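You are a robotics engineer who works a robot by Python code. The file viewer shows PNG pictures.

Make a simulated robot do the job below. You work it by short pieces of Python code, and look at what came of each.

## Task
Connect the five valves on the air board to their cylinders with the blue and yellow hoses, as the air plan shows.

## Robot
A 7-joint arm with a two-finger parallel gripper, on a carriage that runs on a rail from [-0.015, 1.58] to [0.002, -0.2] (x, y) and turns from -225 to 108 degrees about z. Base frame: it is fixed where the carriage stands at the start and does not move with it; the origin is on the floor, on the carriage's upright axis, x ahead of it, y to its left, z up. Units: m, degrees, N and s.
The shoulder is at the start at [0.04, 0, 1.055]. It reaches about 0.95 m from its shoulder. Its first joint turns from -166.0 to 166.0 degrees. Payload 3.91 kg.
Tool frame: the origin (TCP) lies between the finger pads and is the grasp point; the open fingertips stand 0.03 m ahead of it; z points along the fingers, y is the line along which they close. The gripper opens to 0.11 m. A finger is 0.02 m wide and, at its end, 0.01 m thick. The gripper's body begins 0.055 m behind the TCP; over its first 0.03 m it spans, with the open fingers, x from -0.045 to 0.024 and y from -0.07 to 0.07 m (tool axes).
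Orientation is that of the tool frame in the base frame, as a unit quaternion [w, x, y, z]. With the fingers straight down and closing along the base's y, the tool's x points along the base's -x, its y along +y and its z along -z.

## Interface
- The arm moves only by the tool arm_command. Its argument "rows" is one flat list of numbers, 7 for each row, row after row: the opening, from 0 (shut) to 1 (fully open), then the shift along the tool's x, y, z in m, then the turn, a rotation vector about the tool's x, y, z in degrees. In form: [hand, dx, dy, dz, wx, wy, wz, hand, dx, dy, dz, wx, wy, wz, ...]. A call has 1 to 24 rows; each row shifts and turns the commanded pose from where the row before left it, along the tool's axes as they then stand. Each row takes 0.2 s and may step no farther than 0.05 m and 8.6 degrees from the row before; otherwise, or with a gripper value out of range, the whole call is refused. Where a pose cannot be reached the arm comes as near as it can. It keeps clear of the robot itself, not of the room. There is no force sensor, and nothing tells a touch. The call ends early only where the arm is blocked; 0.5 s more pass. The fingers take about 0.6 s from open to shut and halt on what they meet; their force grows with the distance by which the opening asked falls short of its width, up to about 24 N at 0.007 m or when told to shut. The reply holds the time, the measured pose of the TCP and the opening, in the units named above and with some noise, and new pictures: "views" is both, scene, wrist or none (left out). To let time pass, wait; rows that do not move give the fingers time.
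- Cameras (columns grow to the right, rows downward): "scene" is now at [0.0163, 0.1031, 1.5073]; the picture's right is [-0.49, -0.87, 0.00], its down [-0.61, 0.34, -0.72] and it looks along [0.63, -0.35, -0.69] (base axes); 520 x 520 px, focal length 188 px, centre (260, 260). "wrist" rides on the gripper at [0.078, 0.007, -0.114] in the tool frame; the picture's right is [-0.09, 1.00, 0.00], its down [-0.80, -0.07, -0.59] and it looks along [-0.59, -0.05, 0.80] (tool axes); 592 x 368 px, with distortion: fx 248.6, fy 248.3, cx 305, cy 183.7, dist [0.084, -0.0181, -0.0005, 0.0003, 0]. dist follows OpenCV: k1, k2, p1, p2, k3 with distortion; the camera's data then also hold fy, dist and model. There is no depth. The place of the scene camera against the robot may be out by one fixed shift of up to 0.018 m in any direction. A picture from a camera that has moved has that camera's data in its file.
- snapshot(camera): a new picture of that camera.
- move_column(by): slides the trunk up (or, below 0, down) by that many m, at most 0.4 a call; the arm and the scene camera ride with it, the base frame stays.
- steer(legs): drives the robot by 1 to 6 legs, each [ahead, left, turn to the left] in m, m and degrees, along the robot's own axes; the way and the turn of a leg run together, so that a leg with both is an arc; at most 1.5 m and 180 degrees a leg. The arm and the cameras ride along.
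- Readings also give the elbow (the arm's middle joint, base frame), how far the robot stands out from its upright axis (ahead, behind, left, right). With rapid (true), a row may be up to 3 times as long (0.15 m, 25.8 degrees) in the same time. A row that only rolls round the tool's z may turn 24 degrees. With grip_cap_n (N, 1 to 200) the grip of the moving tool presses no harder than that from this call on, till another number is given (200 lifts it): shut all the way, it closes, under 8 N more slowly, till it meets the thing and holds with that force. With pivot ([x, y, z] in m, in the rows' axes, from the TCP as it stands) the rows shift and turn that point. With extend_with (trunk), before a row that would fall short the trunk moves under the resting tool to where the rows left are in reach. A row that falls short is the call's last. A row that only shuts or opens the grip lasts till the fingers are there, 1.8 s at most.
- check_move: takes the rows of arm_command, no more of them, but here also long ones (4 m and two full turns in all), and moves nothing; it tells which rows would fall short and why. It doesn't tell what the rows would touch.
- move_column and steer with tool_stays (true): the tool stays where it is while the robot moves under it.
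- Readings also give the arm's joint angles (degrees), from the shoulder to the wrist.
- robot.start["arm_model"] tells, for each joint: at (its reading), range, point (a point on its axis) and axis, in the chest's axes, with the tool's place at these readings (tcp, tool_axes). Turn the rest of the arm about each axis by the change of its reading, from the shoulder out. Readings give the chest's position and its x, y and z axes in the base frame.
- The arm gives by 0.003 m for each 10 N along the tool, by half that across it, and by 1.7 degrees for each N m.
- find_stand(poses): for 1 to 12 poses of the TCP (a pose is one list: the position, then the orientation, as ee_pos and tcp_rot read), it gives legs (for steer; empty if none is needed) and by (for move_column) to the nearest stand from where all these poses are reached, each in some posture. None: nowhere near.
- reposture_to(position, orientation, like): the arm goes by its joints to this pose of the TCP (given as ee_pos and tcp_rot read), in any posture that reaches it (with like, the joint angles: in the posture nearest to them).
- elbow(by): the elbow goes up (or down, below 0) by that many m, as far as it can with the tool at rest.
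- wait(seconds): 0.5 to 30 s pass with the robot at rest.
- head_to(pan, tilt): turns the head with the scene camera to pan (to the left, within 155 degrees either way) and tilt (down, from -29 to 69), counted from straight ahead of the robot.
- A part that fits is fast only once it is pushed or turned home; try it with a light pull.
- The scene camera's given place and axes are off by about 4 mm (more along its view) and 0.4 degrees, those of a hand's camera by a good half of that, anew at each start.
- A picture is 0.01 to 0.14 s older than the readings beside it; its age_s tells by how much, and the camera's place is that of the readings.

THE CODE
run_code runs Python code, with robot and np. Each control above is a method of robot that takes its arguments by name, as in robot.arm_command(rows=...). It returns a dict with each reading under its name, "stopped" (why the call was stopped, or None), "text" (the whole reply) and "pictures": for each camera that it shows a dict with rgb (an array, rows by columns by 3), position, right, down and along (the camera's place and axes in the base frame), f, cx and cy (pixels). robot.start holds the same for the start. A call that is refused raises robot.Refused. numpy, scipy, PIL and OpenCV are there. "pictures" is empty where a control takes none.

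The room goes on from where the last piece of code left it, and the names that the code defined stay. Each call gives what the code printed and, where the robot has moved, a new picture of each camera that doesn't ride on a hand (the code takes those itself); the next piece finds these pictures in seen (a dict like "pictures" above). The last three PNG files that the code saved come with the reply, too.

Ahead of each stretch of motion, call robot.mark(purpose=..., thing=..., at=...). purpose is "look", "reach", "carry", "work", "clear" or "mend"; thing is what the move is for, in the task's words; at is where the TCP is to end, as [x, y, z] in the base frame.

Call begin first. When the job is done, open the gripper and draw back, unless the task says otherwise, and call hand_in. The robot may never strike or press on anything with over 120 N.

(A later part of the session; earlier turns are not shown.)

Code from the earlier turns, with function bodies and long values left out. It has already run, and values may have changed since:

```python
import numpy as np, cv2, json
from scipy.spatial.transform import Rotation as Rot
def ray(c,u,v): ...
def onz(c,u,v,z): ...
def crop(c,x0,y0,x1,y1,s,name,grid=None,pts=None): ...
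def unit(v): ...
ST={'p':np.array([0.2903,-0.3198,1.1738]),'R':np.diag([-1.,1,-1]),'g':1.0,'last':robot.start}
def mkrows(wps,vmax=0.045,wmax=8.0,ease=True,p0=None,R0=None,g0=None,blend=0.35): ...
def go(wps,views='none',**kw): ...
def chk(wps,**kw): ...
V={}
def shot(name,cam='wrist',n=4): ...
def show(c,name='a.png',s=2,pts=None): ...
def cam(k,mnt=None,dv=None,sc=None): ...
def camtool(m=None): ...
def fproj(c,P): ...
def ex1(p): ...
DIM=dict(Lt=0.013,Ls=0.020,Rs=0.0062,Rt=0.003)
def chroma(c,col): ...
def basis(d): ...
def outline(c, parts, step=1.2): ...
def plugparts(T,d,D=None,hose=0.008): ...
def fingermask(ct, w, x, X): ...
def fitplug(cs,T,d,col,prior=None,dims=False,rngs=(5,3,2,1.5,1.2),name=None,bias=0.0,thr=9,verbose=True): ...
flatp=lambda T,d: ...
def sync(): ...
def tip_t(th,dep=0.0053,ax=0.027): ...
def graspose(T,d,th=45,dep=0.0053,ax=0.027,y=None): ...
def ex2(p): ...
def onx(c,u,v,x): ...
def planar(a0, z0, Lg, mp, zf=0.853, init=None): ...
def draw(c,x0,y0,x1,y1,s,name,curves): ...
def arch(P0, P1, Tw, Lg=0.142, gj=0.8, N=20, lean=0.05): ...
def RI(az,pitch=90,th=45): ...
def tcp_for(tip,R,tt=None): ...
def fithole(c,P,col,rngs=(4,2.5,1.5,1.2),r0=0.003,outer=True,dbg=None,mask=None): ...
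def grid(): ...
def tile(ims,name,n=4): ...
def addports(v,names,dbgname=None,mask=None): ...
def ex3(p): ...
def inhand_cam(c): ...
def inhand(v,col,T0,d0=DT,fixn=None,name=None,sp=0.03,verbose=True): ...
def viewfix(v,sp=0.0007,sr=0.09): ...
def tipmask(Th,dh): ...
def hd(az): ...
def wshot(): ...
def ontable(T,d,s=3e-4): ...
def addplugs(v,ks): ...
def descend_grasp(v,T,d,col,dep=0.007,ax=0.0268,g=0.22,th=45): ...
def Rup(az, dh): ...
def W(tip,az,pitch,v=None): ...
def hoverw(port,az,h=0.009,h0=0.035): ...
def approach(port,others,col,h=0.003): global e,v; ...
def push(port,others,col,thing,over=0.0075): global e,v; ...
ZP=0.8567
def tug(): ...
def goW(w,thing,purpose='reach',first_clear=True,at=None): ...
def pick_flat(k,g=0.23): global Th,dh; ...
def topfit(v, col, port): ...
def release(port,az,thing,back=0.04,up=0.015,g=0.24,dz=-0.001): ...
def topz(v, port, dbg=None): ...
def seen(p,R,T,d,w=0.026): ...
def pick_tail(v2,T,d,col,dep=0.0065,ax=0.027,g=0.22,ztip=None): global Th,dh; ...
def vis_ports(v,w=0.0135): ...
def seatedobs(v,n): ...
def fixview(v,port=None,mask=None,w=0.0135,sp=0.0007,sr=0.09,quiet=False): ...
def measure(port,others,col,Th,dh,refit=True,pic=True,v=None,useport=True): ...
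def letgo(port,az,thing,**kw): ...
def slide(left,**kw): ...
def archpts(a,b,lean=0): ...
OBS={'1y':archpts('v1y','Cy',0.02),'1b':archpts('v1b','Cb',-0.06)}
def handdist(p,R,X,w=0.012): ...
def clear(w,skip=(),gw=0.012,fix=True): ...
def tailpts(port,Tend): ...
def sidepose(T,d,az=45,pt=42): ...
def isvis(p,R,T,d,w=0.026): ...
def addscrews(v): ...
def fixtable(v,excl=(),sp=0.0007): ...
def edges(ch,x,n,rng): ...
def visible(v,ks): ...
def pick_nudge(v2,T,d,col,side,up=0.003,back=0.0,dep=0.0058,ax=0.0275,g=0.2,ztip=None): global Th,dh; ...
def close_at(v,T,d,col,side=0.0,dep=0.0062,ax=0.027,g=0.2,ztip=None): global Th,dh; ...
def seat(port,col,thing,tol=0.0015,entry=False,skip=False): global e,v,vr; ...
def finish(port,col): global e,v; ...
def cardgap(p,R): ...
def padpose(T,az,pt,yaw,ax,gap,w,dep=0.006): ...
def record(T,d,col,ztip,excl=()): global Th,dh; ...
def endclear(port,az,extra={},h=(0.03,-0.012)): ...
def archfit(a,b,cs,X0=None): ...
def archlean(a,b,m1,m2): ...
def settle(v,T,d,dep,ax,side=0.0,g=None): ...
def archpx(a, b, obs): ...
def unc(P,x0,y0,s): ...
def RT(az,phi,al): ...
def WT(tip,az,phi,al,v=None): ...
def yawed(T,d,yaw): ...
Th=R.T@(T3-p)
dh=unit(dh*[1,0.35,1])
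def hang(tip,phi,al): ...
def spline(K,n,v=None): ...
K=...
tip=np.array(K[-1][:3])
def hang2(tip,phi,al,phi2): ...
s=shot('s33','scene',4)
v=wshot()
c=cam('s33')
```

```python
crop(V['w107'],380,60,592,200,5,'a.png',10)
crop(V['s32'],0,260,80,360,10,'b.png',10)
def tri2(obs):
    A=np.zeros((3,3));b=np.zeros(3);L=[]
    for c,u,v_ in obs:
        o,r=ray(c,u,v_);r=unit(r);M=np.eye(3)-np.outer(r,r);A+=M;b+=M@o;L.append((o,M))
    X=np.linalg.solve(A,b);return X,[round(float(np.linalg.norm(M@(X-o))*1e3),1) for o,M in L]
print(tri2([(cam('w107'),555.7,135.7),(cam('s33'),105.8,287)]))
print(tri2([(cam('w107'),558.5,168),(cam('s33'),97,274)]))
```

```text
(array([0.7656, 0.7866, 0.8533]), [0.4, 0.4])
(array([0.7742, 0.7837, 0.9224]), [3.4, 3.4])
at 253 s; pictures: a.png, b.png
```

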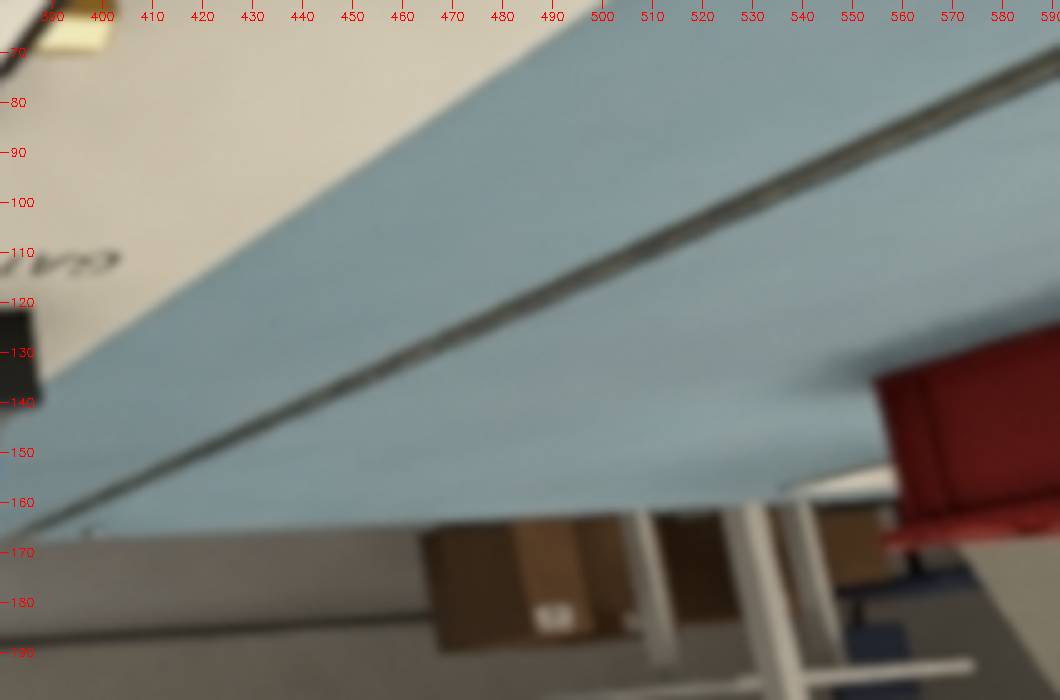

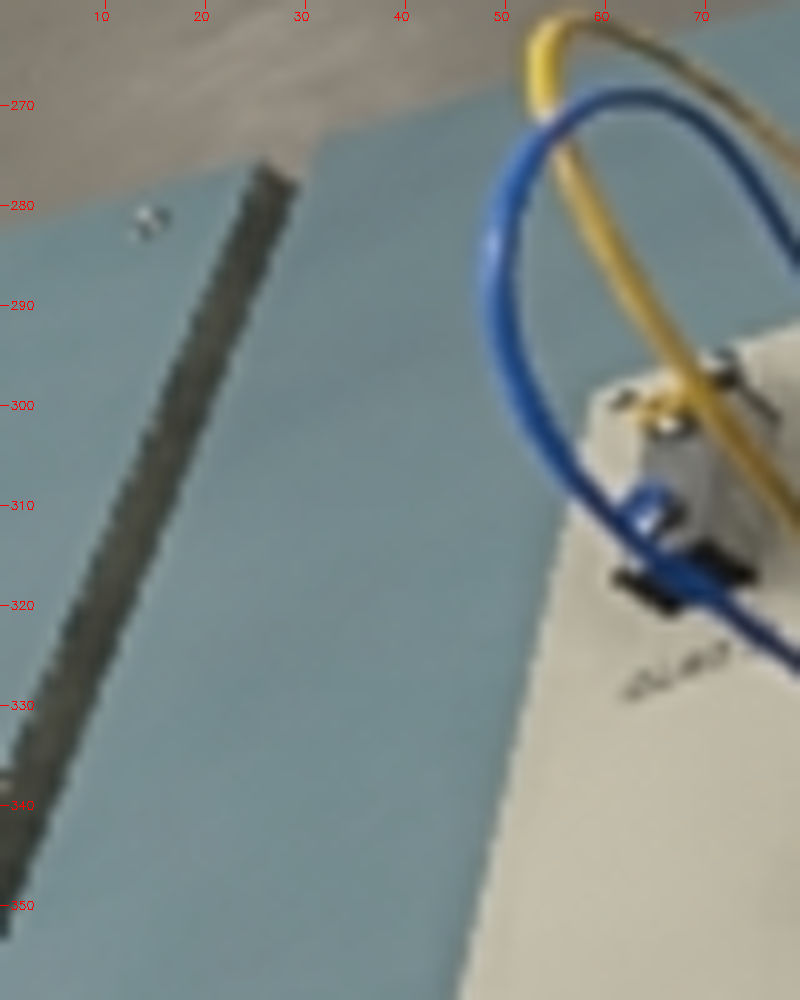

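```python
BIN=np.array([[x,0.785,z] for x in np.linspace(0.63,0.775,8) for z in(0.86,0.89,0.922)]);OBS['bin']=BIN
print(ST['p']+ST['R']@Th)
az=-8
K=[[0.576,0.51,1.45,-5,84,32],[0.59,0.508,1.30,12,95,32],[0.605,0.50,1.17,22,103,31],[0.638,0.435,1.10,14,100,20],[0.675,0.38,1.03,2,98,10],[0.703,0.348,0.97,az,98,2]]
Q=spline(K,15);w=[WT(q[:3],*q[3:],0.04 if q[2]>1.2 else 0.03) for q in Q]+hoverw('Gy',az,h=0.007,h0=0.028)
clear(w+hoverw('Gy',az,-0.012)[1:],skip=('Gy',));chk(w);print(len(mkrows(w)[0]))
for q in Q[5:]:
    P,a=planar(np.radians(90-q[5]),q[2]+0.0327*np.cos(np.radians(q[5])),0.145,0.03);print(q.round(3),'r model %.3f'%(P[-1,0]+0.0327*np.sin(np.radians(q[5]))),'r to tail %.3f'%np.hypot(q[0]-0.66,q[1]-0.72),'z %.3f'%P[-1,1])
```

```text
[0.5746 0.5108 1.4493]
{'1y': '37mm body @27/31 (end 44)', '1b': '31mm body @30/31 (end 31)', 'ports': '23mm finger @30/31 (end 23)'}
20 every row is in reach
20
[  0.605   0.5     1.17   22.    103.     31.   ] r model 0.213 r to tail 0.227 z 0.857
[  0.614   0.485   1.144  20.637 102.4    28.653] r model 0.248 r to tail 0.239 z 0.853
[  0.626   0.46    1.122  17.496 101.133  24.268] r model 0.271 r to tail 0.263 z 0.853
[  0.638   0.435   1.1    14.    100.     20.   ] r model 0.290 r to tail 0.286 z 0.853
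[ 0.65   0.415  1.076 10.275 99.126 16.514] r model 0.312 r to tail 0.305 z 0.853
[ 0.663  0.396  1.053  6.016 98.341 13.133] r model 0.329 r to tail 0.324 z 0.853
[ 0.675  0.38   1.03   2.    98.    10.   ] r model 0.343 r to tail 0.340 z 0.853
[ 0.685  0.367  1.009 -1.542 98.     7.128] r model 0.354 r to tail 0.354 z 0.853
[ 0.695  0.356  0.989 -4.882 98.     4.453] r model 0.363 r to tail 0.365 z 0.853
[ 0.703  0.348  0.97  -8.    98.     2.   ] r model 0.371 r to tail 0.374 z 0.853
at 256 s; pictures: scene
```

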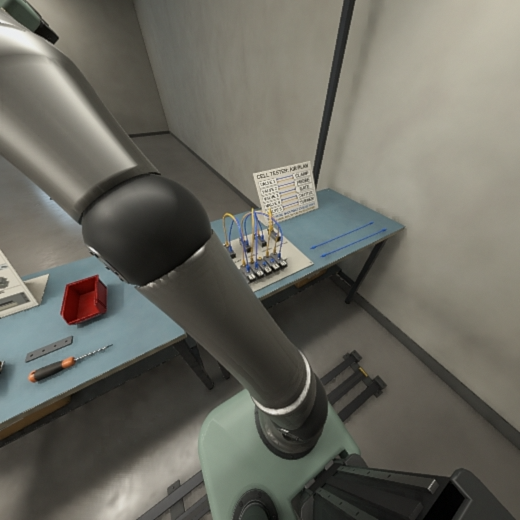

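```python
go(w[:5])
import time
s=shot('s34','scene',3);v=wshot();q=Q[4];print(q)
cur=[hang2(q[:3],q[4],20,ph) for ph in(50,65,80,95)]
draw(cam('s34'),20,100,260,380,4,'c.png',cur);draw(cam(v),0,0,592,368,2,'a.png',cur)
```

```text
t 258.1 pos [0.576, 0.5191, 1.2452] err mm [ 1.1  0.  -0.8] deg [-0.08  0.05 -0.17] w 0.011 q [-37.3, 5.1, -12.9, 98.9, -39.7, 40.5, 14.1] stop None
[  0.5991   0.5039   1.2069  20.3402 101.6121  31.5309]
at 258 s; pictures: scene, c.png, a.png
```

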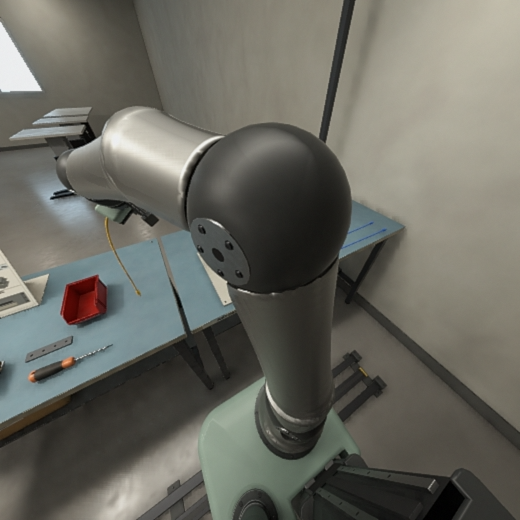

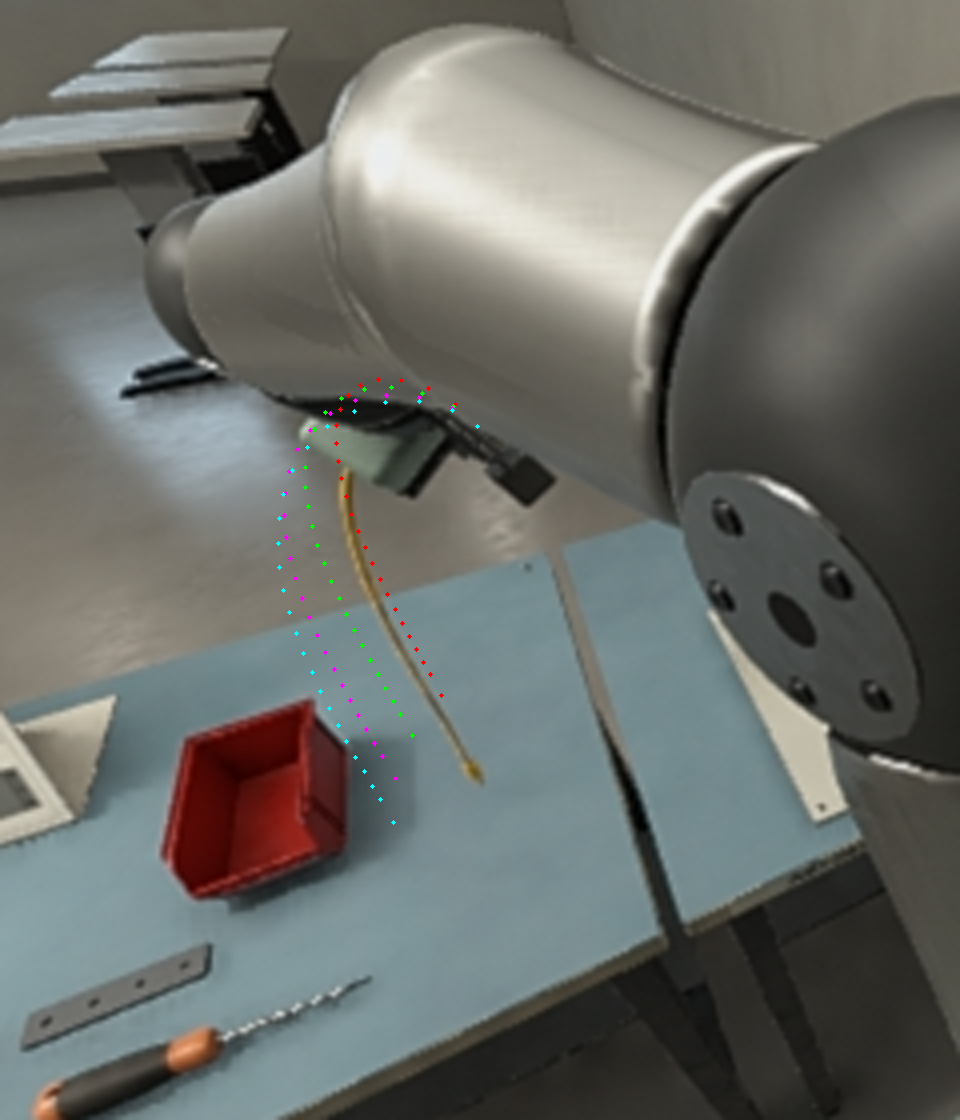

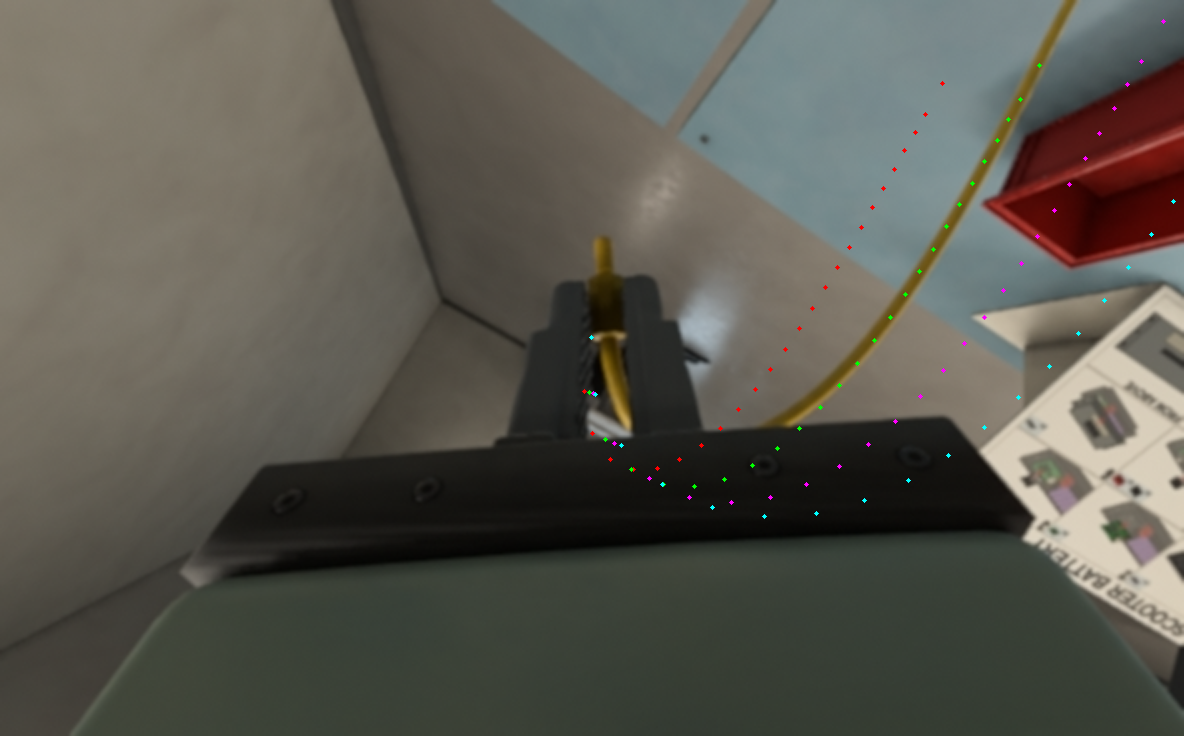

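```python
print(onz(cam('s34'),140.3,295.3,0.853),onz(cam('s34'),140.3,295.3,0.87))
K=[list(Q[4]),[0.592,0.555,1.208,22,103,31],[0.594,0.556,1.18,23,103,31],[0.612,0.49,1.138,21,102,28],[0.638,0.435,1.095,14,100,20],[0.675,0.38,1.028,2,98,10],[0.703,0.348,0.97,az,98,2]]
Q=spline(K,18);w=[WT(q[:3],*q[3:],0.016 if i<6 else 0.03) for i,q in enumerate(Q)]+hoverw('Gy',az,h=0.007,h0=0.028)
clear(w+hoverw('Gy',az,-0.012)[1:],skip=('Gy',));print(len(mkrows(w)[0]))
go(w)
e,Th,dh,v=measure('Gy',None,'y',Th,dh);show(V[v],'b.png')
s=shot('s35','scene',8);crop(s,60,190,300,350,5,'c.png',10)
```

```text
[0.6468 0.6626 0.853 ] [0.6299 0.6573 0.87  ]
{'1y': '37mm body @24/28 (end 44)', '1b': '31mm body @27/28 (end 31)', 'ports': '23mm finger @27/28 (end 23)'}
19
t 262.4 pos [0.6934, 0.3337, 0.9542] err mm [-0.5 -2.1  0.4] deg [-0.06  0.21  0.03] w 0.011 q [-10.5, 35.7, -14.7, 103.9, -18.7, -3.1, 28.8] stop None
w134 fix mm [ 0.1 -0.1  0.3] Gy(0.1,-0.3) Gb(-0.1,0.3) Ty[-0.2] Cy[-0.0] Cb[0.1]
w134 tip axial 42.87 depth -20.97 side 0.49 mm; tilt -0.1 yaw 0.4
w134 tip-port mm [-0.69 -3.03  8.65] dir [-0.004 -0.005 -1.   ] port in tool (ax,depth,side) [ 8.6  -0.3   3.21]
at 262 s; pictures: scene, a.png, b.png, c.png
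```

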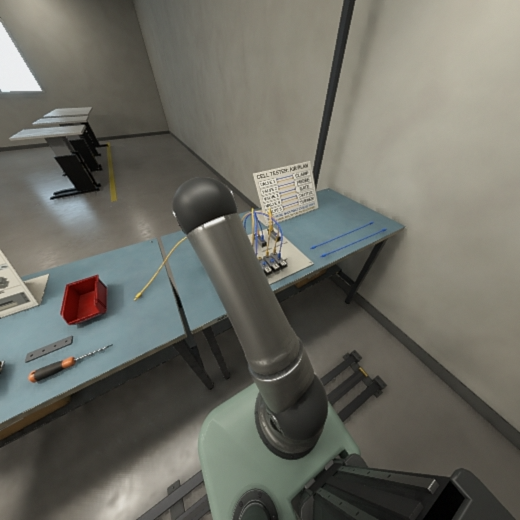

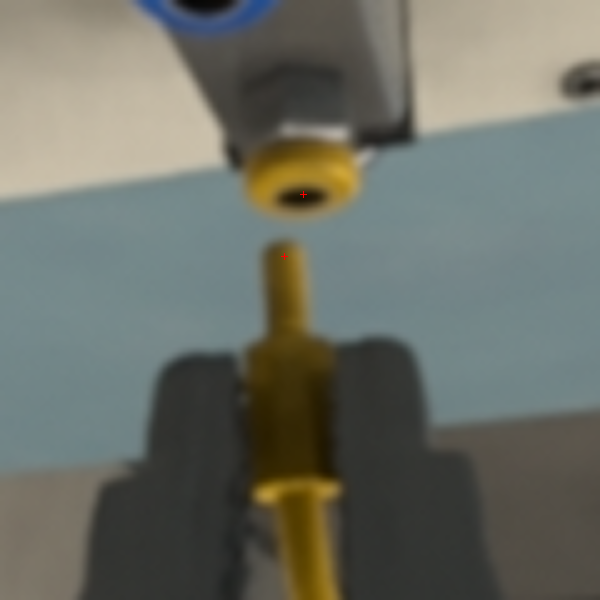

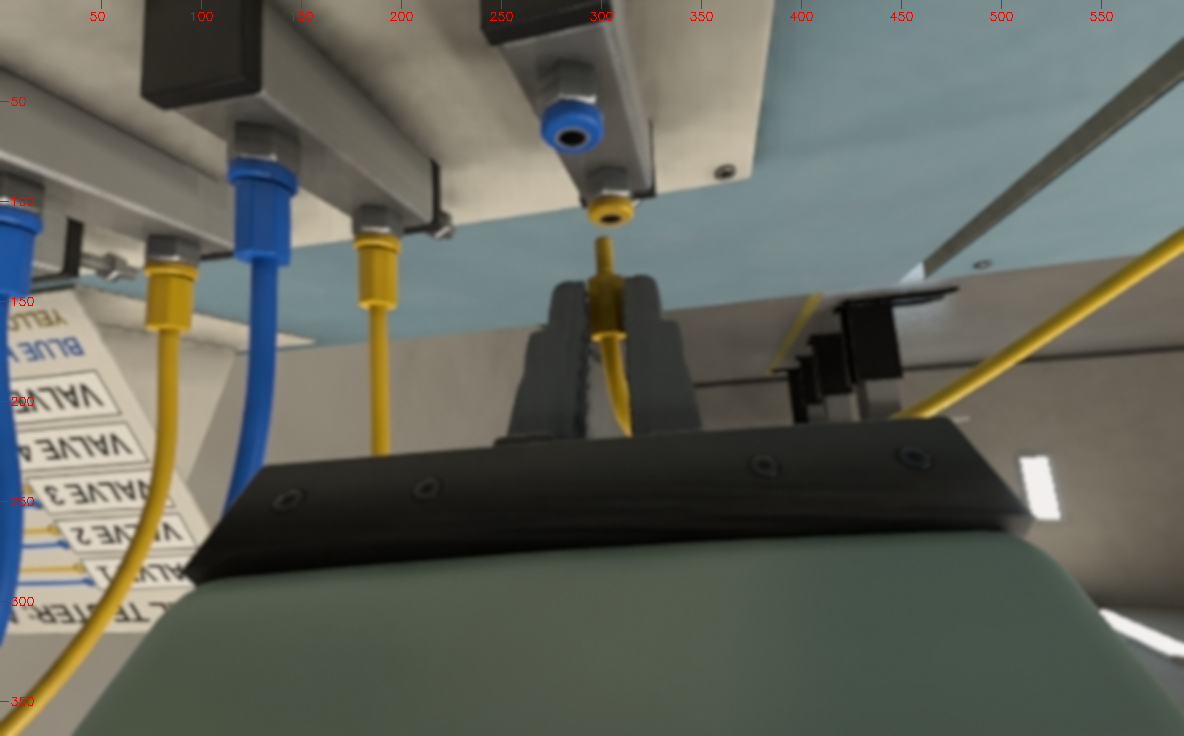

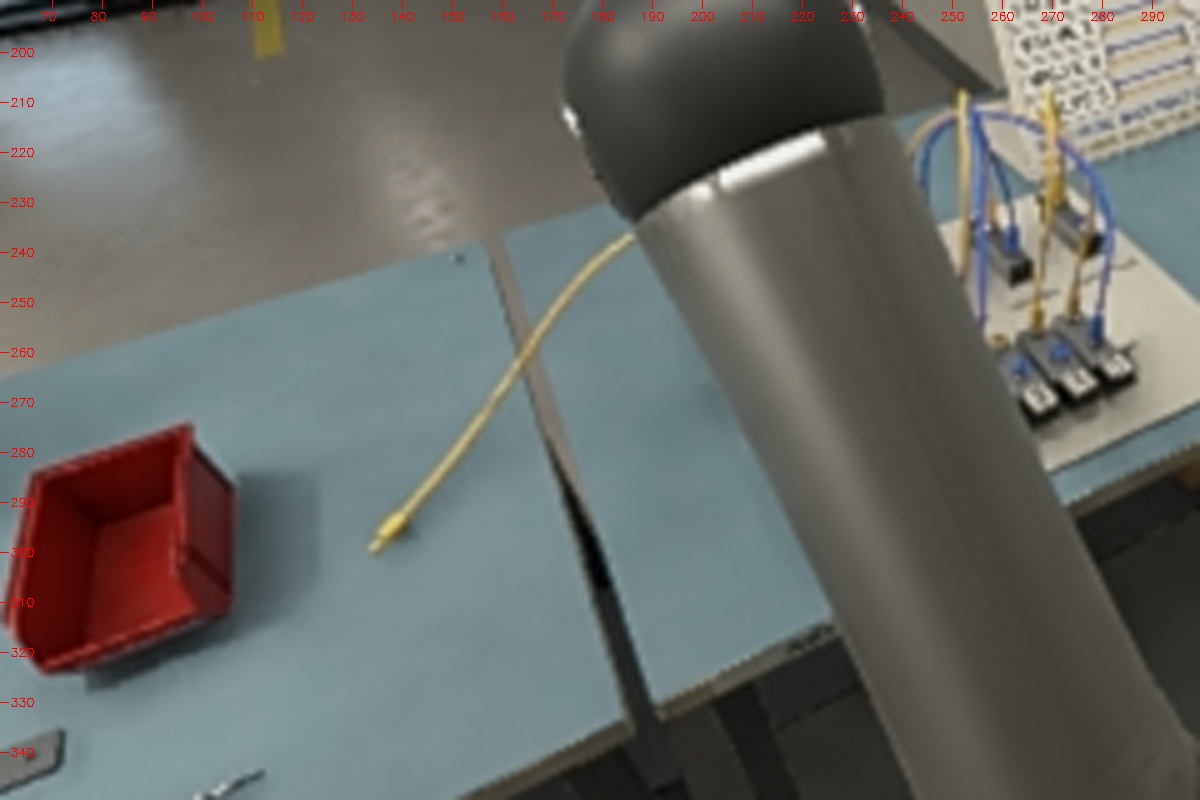

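```python
seat('Gy','y','yellow hose into the GATE yellow port')
end=letgo('Gy',-8,'yellow hose at GATE',back=0.03)
s=shot('s36','scene',8);c=cam('s36');crop(s,110,230,200,320,10,'b.png',10)
print(onz(c,133.5,299.5,0.8535))
```

```text
t 263.2 pos [0.6934, 0.3359, 0.9485] err mm [-1.2 -2.9  0.4] deg [-0.23  0.22 -0.17] w 0.011 q [-11.3, 36.3, -15.4, 103.9, -18.3, -3.7, 28.9] stop None
w135 fix mm [ 0.2 -0.4  0.2] Gy(0.1,-0.0) Gb(-0.2,0.1) Ty[-0.1] Cy[0.2] Cb[0.1]
w135 tip-port mm [-0.03 -0.46  3.43] dir [-0.004 -0.007 -1.   ] port in tool (ax,depth,side) [3.42 0.02 0.51]
t 264.6 pos [0.6921, 0.3366, 0.9341] err mm [-2.6 -2.6  9.2] deg [ 0.14 -0.57  0.01] w 0.011 q [-12.1, 38.2, -16.5, 104.5, -17.4, -6.9, 29.0] stop None
w136 fix mm [ 0.4 -0.1 -0.1] Gb(-0.1,-0.0) Ty[-0.1] Cy[0.3] Cb[0.1]
w136 tip-port mm [  0.05  -0.15 -11.4 ] dir [ 0.011 -0.    -1.   ] port in tool (ax,depth,side) [-11.4   -0.04   0.07]
depth by reading 11.0, top 20.6
t 265.2 pos [0.6926, 0.3366, 0.9343] err mm [-2.1 -2.6  0.3] deg [0.18 0.04 0.01] w 0.011 q [-11.4, 37.8, -15.6, 104.3, -17.8, -5.7, 28.9] stop None
w137 fix mm [ 0.9 -0.   0. ] Gb(-0.1,0.0) Ty[-0.0] Cy[0.3] Cb[0.1]
w137 tip-port mm [  0.08  -0.23 -11.64] dir [-0.001  0.    -1.   ] port in tool (ax,depth,side) [-11.64   0.14   0.13]
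after pull: moved -0.2 mm, top 20.5
t 265.8 pos [0.6937, 0.3342, 0.9335] err mm [-1.  -5.   0.5] deg [ 0.16  0.19 -0.5 ] w 0.0262 q [-11.8, 37.9, -16.0, 104.2, -17.4, -5.4, 29.0] stop None
w138 fix mm [0.5 0.4 0.2] Gb(-0.0,0.0) Ty[-0.1] Cy[0.3] Cb[0.1]
top after release 20.5
[0.6375 0.6883 0.8535]
at 266 s; pictures: scene, a.png, c.png, b.png
```

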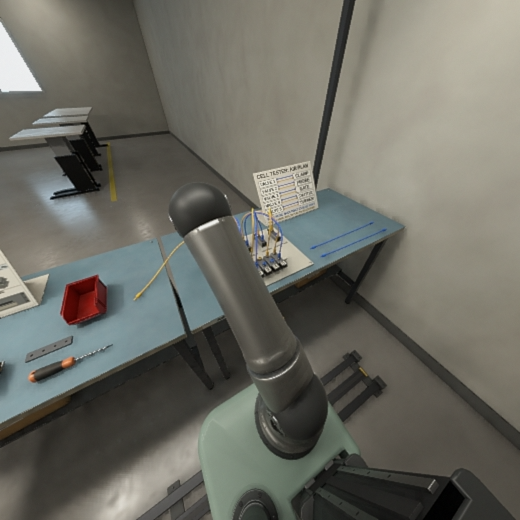

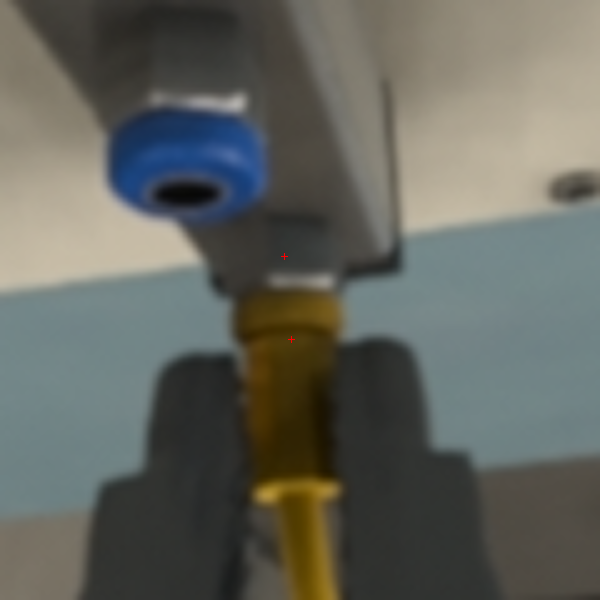

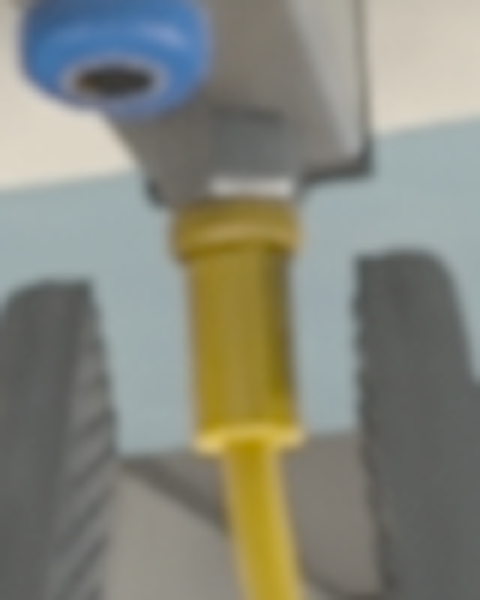

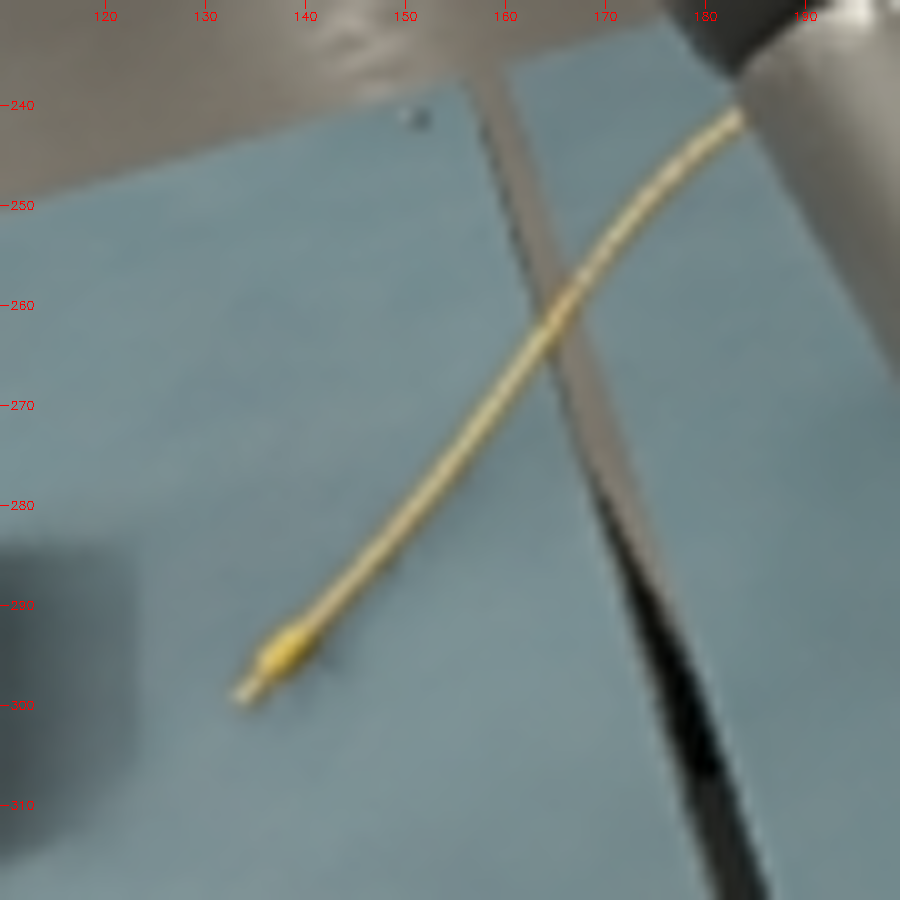

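```python
T=onz(c,133.3,299.0,0.8535)
for pt in(15,22,30):
    B=onz(c,143.5,288.3,0.8535+0.048*np.sin(np.radians(pt)));dd=T-B;print(pt,np.linalg.norm(dd).round(3),np.degrees(np.arctan2(dd[1],dd[0])).round(1),np.degrees(np.arcsin(-dd[2]/np.linalg.norm(dd))).round(1))
def sideposeL(T,d,az=45,pt=42):
    p,R=sidepose(T*[1,-1,1],d*[1,-1,1],az,pt);a=np.degrees(np.arctan2(-d[1],d[0]))+100
    return p*[1,-1,1],RI(-(az+a),pt)
d=unit(hd(116)*np.cos(np.radians(23))-[0,0,np.sin(np.radians(23))]);OBS['tail']=tailpts('Gy',T)
ps,Rs_=sideposeL(T,d,45,48);ps=ps+[0,0,0.008];print(ps,isvis(ps,Rs_,T,d))
w=[(end,None,0.24,0.03),([0.615,0.44,0.99],RI(-18,75),0.24),(ps,Rs_,0.24)]
clear(w,gw=0.026,skip=('Gy',));pg,Rg=graspose(T,d);chk(w+[(pg+[0,0,0.035],Rg,0.22),(pg,Rg,0.22)])
```

```text
15 0.053 119.1 13.5
22 0.054 112.5 19.5
30 0.056 105.1 25.4
[0.5994 0.6146 0.9735] (np.float64(1.0), 26.0, array([406.,  88.]))
{'1b': '39mm body @0/27 (end 304)', 'tail': '4mm tip @0/27 (end 63)', 'ports': '16mm tip @1/27 (end 241)'}
15 every row is in reach
at 266 s; pictures: scene
```

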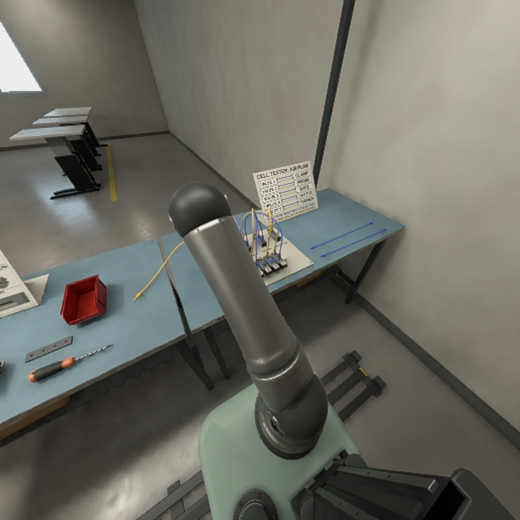

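```python
go(w[:1],ease=False);goW(w[1:],'yellow hose, free end',at=pg)
v1=wshot();show(V[v1],'a.png',pts=fproj(cam(v1),np.array([T,T-d*0.033])))
s=shot('s37','scene',8);crop(s,100,190,320,330,5,'c.png',10)
```

```text
t 266.7 pos [0.6647, 0.3395, 0.949] err mm [-0.3 -3.8 -0. ] deg [ 0.32  0.18 -0.31] w 0.0262 q [-14.8, 33.5, -18.6, 109.8, -16.5, -6.4, 28.4] stop None
t 268.8 pos [0.5997, 0.6109, 0.9743] err mm [ 0.3 -3.7  0.8] deg [ 0.03  0.27 -0.33] w 0.0262 q [-32.5, 41.1, -12.7, 78.2, 7.1, 59.9, 48.6] stop None
at 269 s; pictures: scene, a.png, c.png
```

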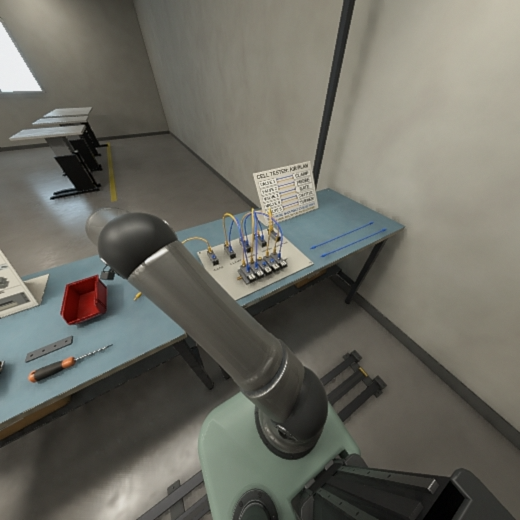

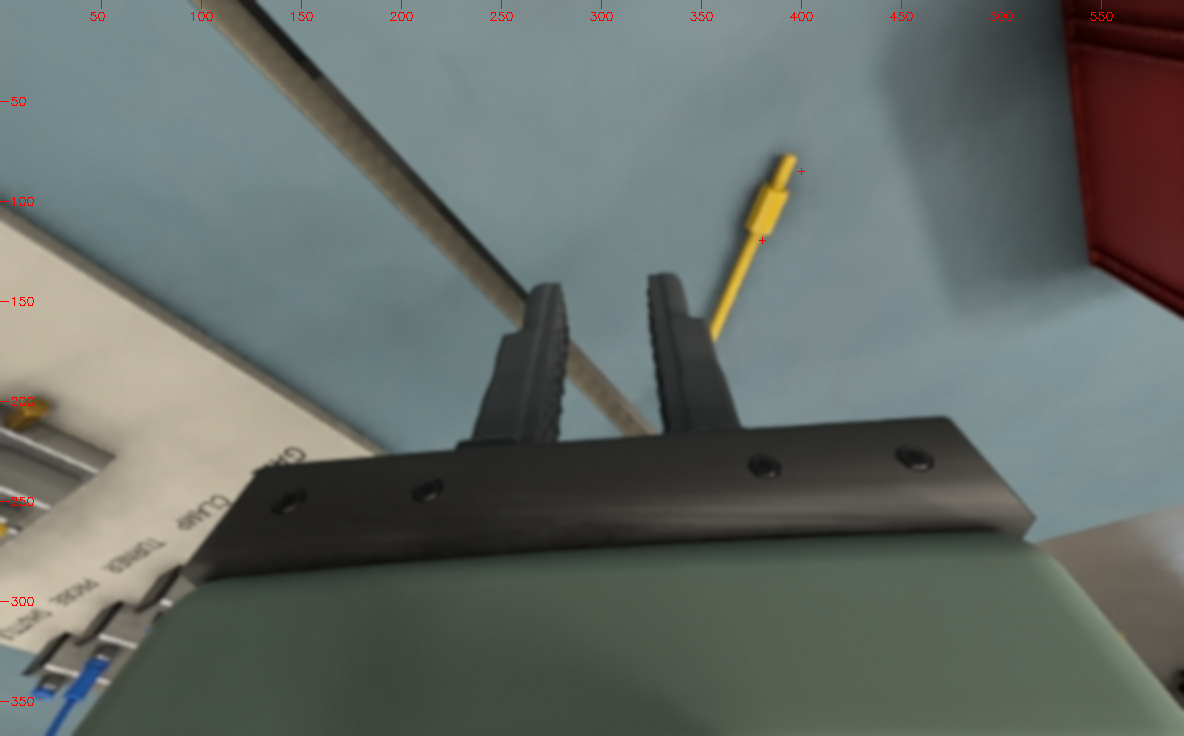

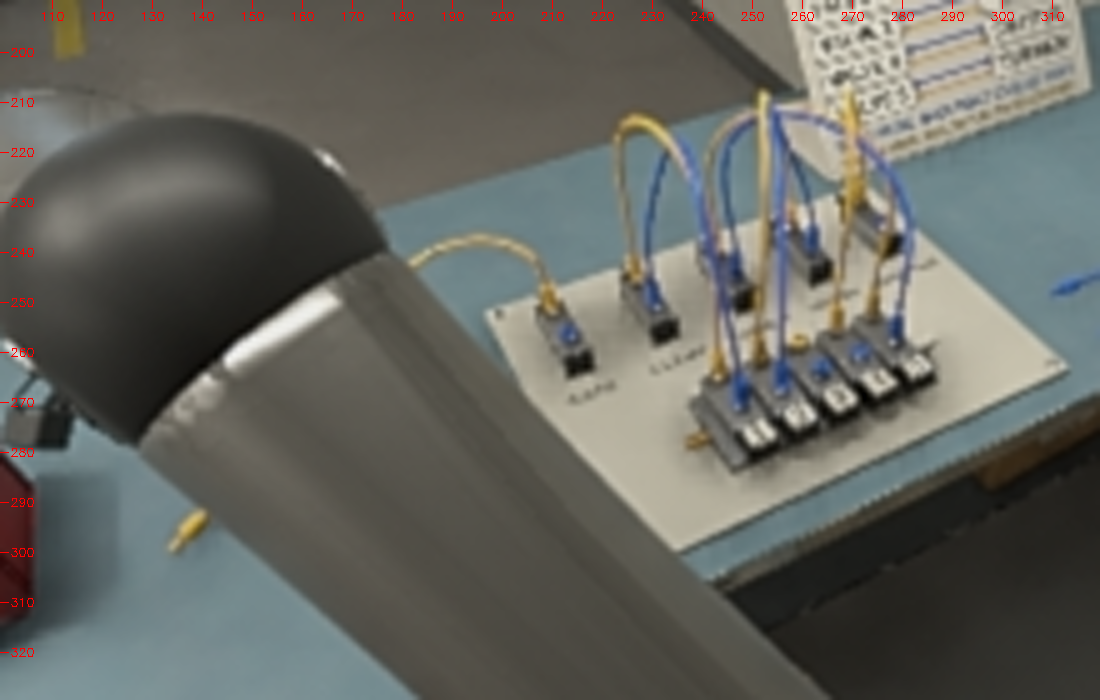

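```python
T=onz(cam(v1),395,78,0.8535);print(T)
for pt in(12,18,24,30):
    d0=unit(hd(118)*np.cos(np.radians(pt))-[0,0,np.sin(np.radians(pt))])
    Tq,dq=fitplug([cam(v1)],T,d0,'y',lambda T_,d_:ontable(T_,d_,1e-4)+[(d_[2]-d0[2])/.002],rngs=(4,3,2,1.5,1.2))
    x=fproj(cam('s36'),np.array([Tq,Tq-dq*0.05]));print('   scene',(x[1]-x[0]).round(1))
T,d=fitplug([cam(v1)],T,d,'y',lambda T_,d_:ontable(T_,d_,1e-4),rngs=(4,3,2,1.5,1.2),name='c.png')
```

```text
[0.6317 0.6872 0.8535]
T [0.6314 0.6874 0.8532] d [-0.5946  0.7767 -0.208 ] az 127.4 pitch 12.0 n [71] rms 0.14 
   scene [  8.6 -10.6]
T [0.6317 0.6872 0.8531] d [-0.5427  0.781  -0.3089] az 124.8 pitch 18.0 n [72] rms 0.15 
   scene [  8.2 -11. ]
T [0.6319 0.687  0.853 ] d [-0.4835  0.7752 -0.4066] az 122.0 pitch 24.0 n [74] rms 0.24 
   scene [  7.7 -11.1]
T [0.6325 0.6864 0.8529] d [-0.4169  0.7593 -0.4996] az 118.8 pitch 30.0 n [78] rms 0.36 
   scene [  7.1 -11.2]
T [0.6316 0.6872 0.8532] d [-0.5542  0.7811 -0.2877] az 125.4 pitch 16.7 n [71] rms 0.11
at 269 s; pictures: c.png
```

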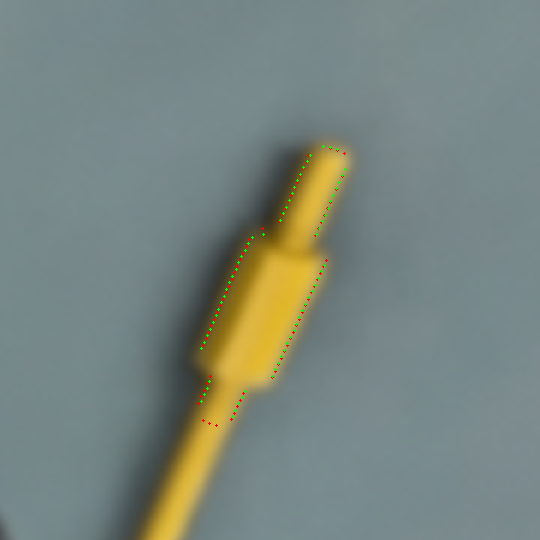

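```python
pg,Rg=graspose(T,d);w=[(pg+[0,0,0.035],Rg,0.22)];clear(w+[(pg,Rg,0.22)],gw=0.024,skip=('tail',));r=chk(w+[(pg,Rg,0.22)]);assert 'every row' in r['text']
r=go(w)
v2=wshot();show(V[v2],'a.png')
T2,d2=fitplug([cam(v2)],T,d,'y',lambda T_,d_:ontable(T_,d_,1e-4),rngs=(5,3,2,1.5,1.2))
T,d=fitplug([cam(v1),cam(v2)],T2,d2,'y',ontable,rngs=(3,2,1.5,1.2),name='b.png')
```

```text
{}
7 every row is in reach
t 270.5 pos [0.6517, 0.658, 0.9235] err mm [ 1.1 -2.4  1.8] deg [ 0.06  0.26 -0.24] w 0.0249 q [-19.2, 62.2, -3.3, 49.0, 30.4, 79.9, 63.9] stop None
T [0.6306 0.6871 0.8533] d [-0.6719  0.7291 -0.1304] az 132.7 pitch 7.5 n [77] rms 0.29 
T [0.6309 0.6869 0.8548] d [-0.6736  0.739  -0.0111] az 132.3 pitch 0.6 n [75, 73] rms 0.33
at 270 s; pictures: scene, a.png, b.png
```

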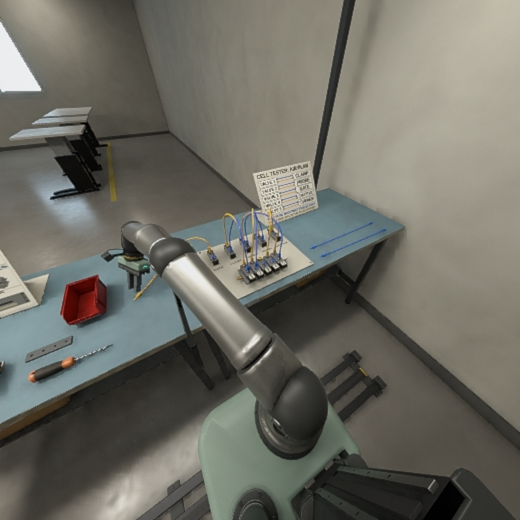

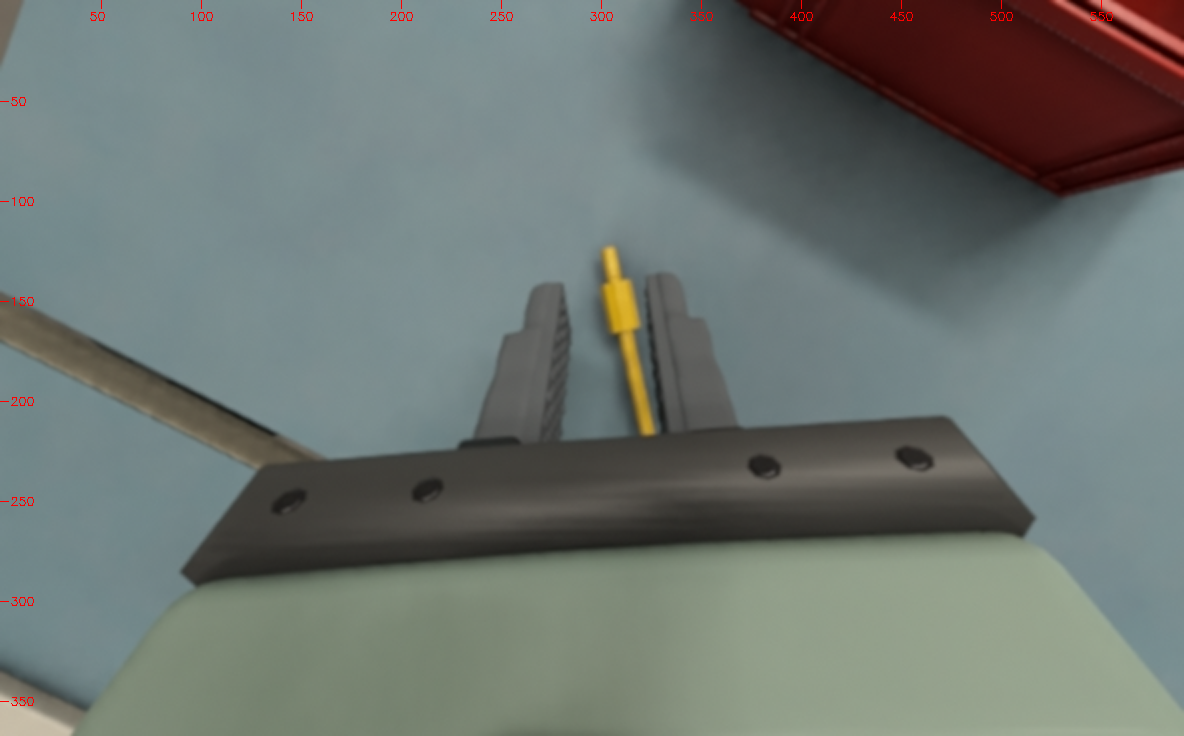

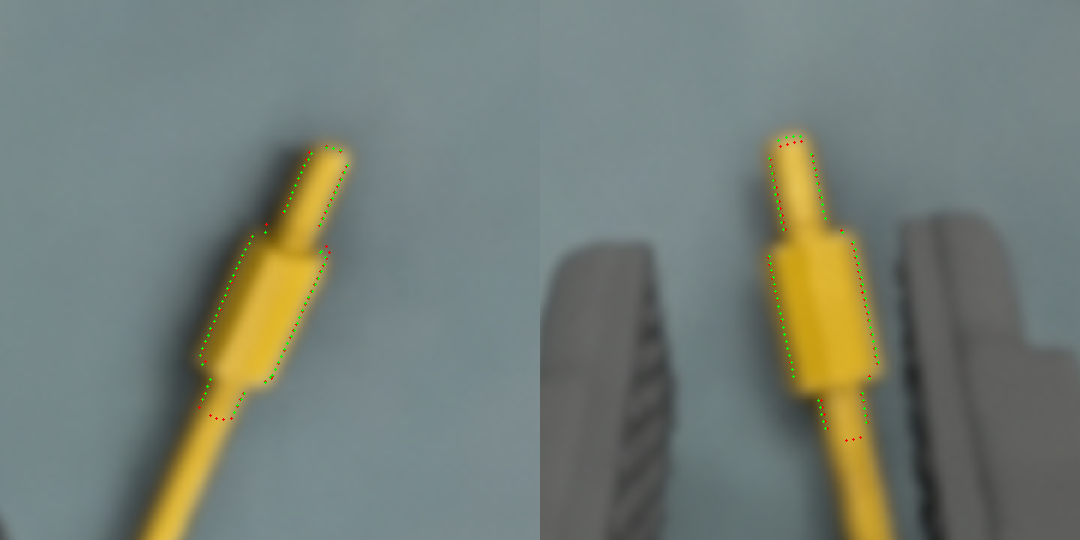

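```python
for i in range(3):
    vv=wshot();T2,d2=fitplug([cam(vv)],T2,d2,'y',lambda T_,d_:ontable(T_,d_,1e-4)+[(d_[2]+0.27)/0.005],rngs=(4,3,2,1.5,1.2),name='b.png');time.sleep(0.5)
show(V[vv],'a.png');s=shot('s38','scene',8);crop(s,110,215,240,320,8,'c.png',10)
```

```text
T [0.6311 0.6865 0.8532] d [-0.6554  0.7063 -0.2675] az 132.9 pitch 15.5 n [80] rms 0.42 
T [0.6311 0.6866 0.8532] d [-0.6556  0.7061 -0.2676] az 132.9 pitch 15.5 n [80] rms 0.42 
T [0.6311 0.6865 0.8532] d [-0.6553  0.7063 -0.2676] az 132.9 pitch 15.5 n [80] rms 0.41
at 270 s; pictures: b.png, a.png, c.png
```

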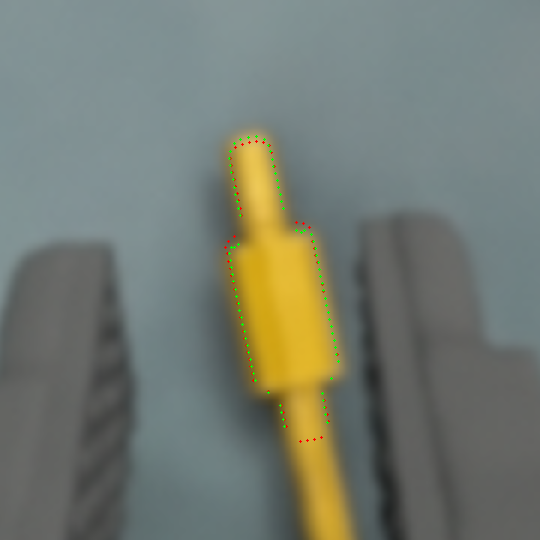

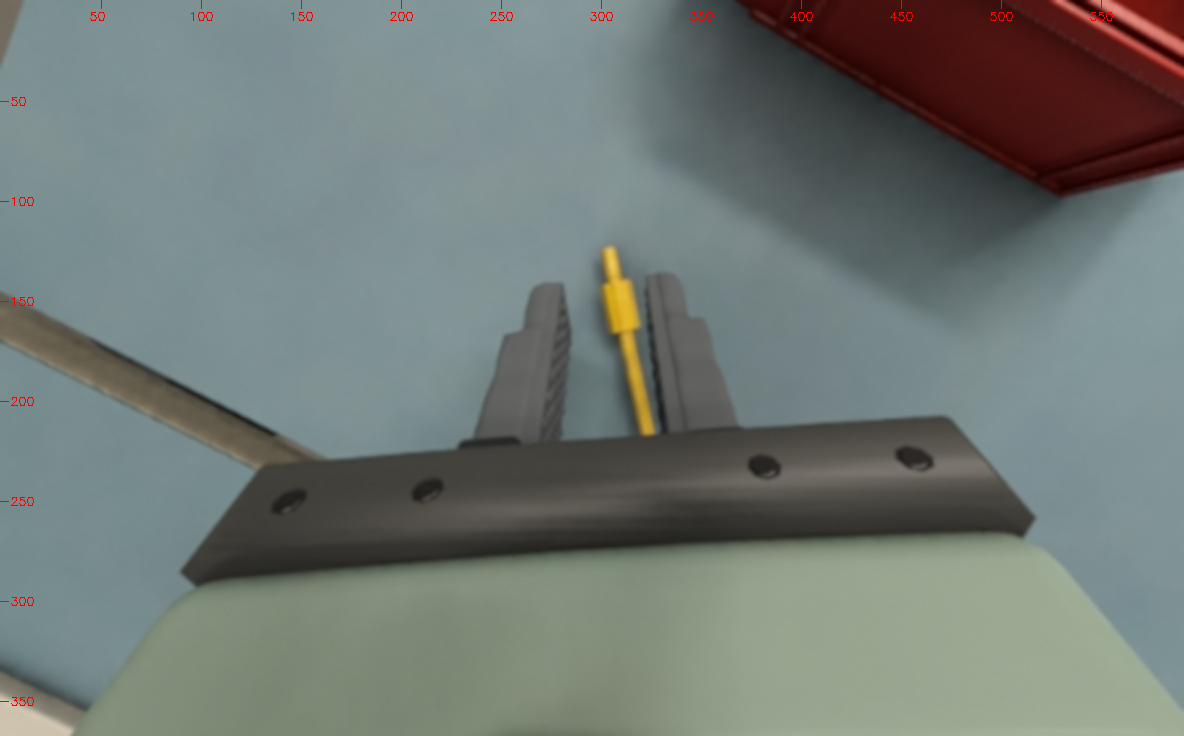

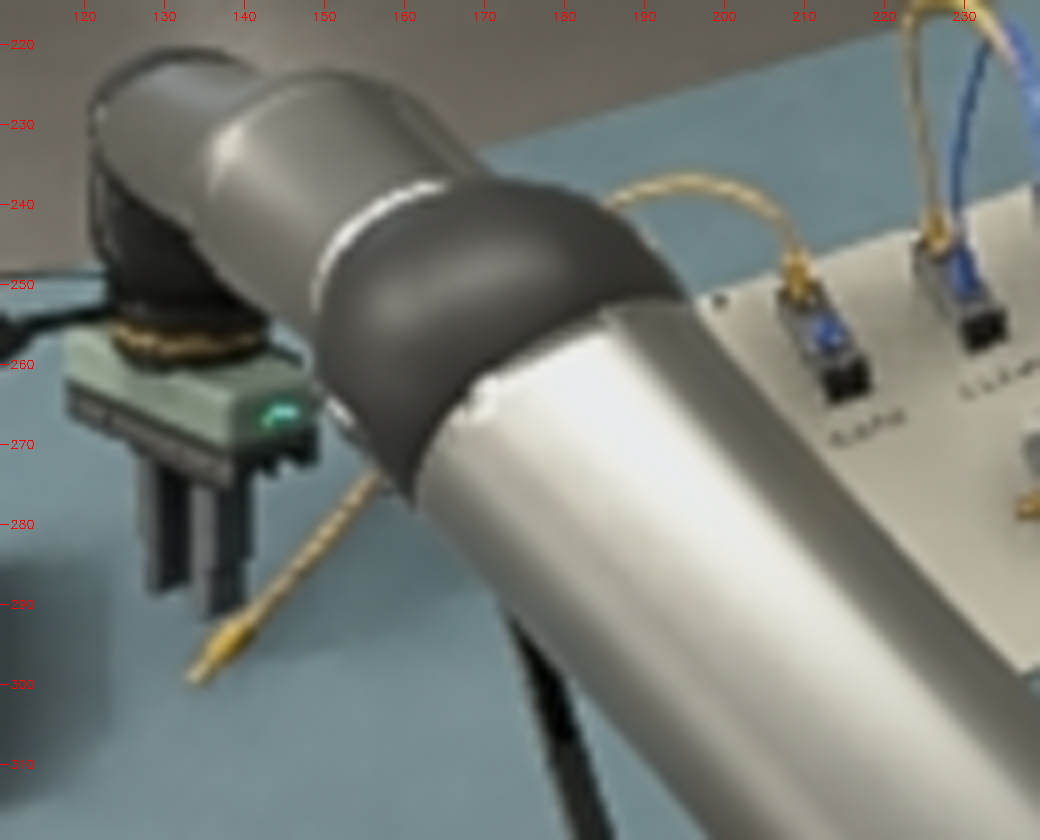

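```python
Tf,df=fitplug([cam(v1),cam(v2)],T,d,'y',None,rngs=(3,2,1.5,1.2))
Tf,df=fitplug([cam(v1),cam(v2)],Tf,df,'y',flatp,rngs=(3,2,1.5,1.2),name='b.png')
print(fitplug([cam(v2)],Tf,df,'y',flatp,rngs=(2,1.5,1.2),dims=True)[0],DIM,ZP)
x=fproj(cam('s38'),np.array([Tf,Tf-df*0.05]));print(x,x[1]-x[0])
im=np.clip((V[v2]['rgb']/255.-0.2)*2.2,0,1)*255;crop(im.astype(np.uint8),260,100,360,225,7,'a.png',10)
im=np.clip((V[v1]['rgb']/255.-0.2)*2.2,0,1)*255;crop(im.astype(np.uint8),330,60,430,185,7,'c.png',10)
```

```text
T [0.6308 0.687  0.8551] d [-0.675   0.7378 -0.0004] az 132.5 pitch 0.0 n [73, 73] rms 0.27 
T [0.6306 0.6869 0.8565] d [-0.6744  0.7384  0.0027] az 132.4 pitch -0.2 n [75, 76] rms 0.46 
T [0.6304 0.6875 0.8567] d [-0.6751  0.7377 -0.    ] az 132.5 pitch 0.0 n [78] rms 0.13 {'Lt': np.float64(13.77), 'Ls': np.float64(19.9), 'Rs': np.float64(5.89), 'Rt': np.float64(2.93)}
[0.6304 0.6875 0.8567] {'Lt': 0.0127, 'Ls': 0.02, 'Rs': 0.00587, 'Rt': 0.00285} 0.8567
[[133.7095 300.183 ]
 [142.8691 290.5518]] [ 9.1597 -9.6312]
at 270 s; pictures: b.png, a.png, c.png
```

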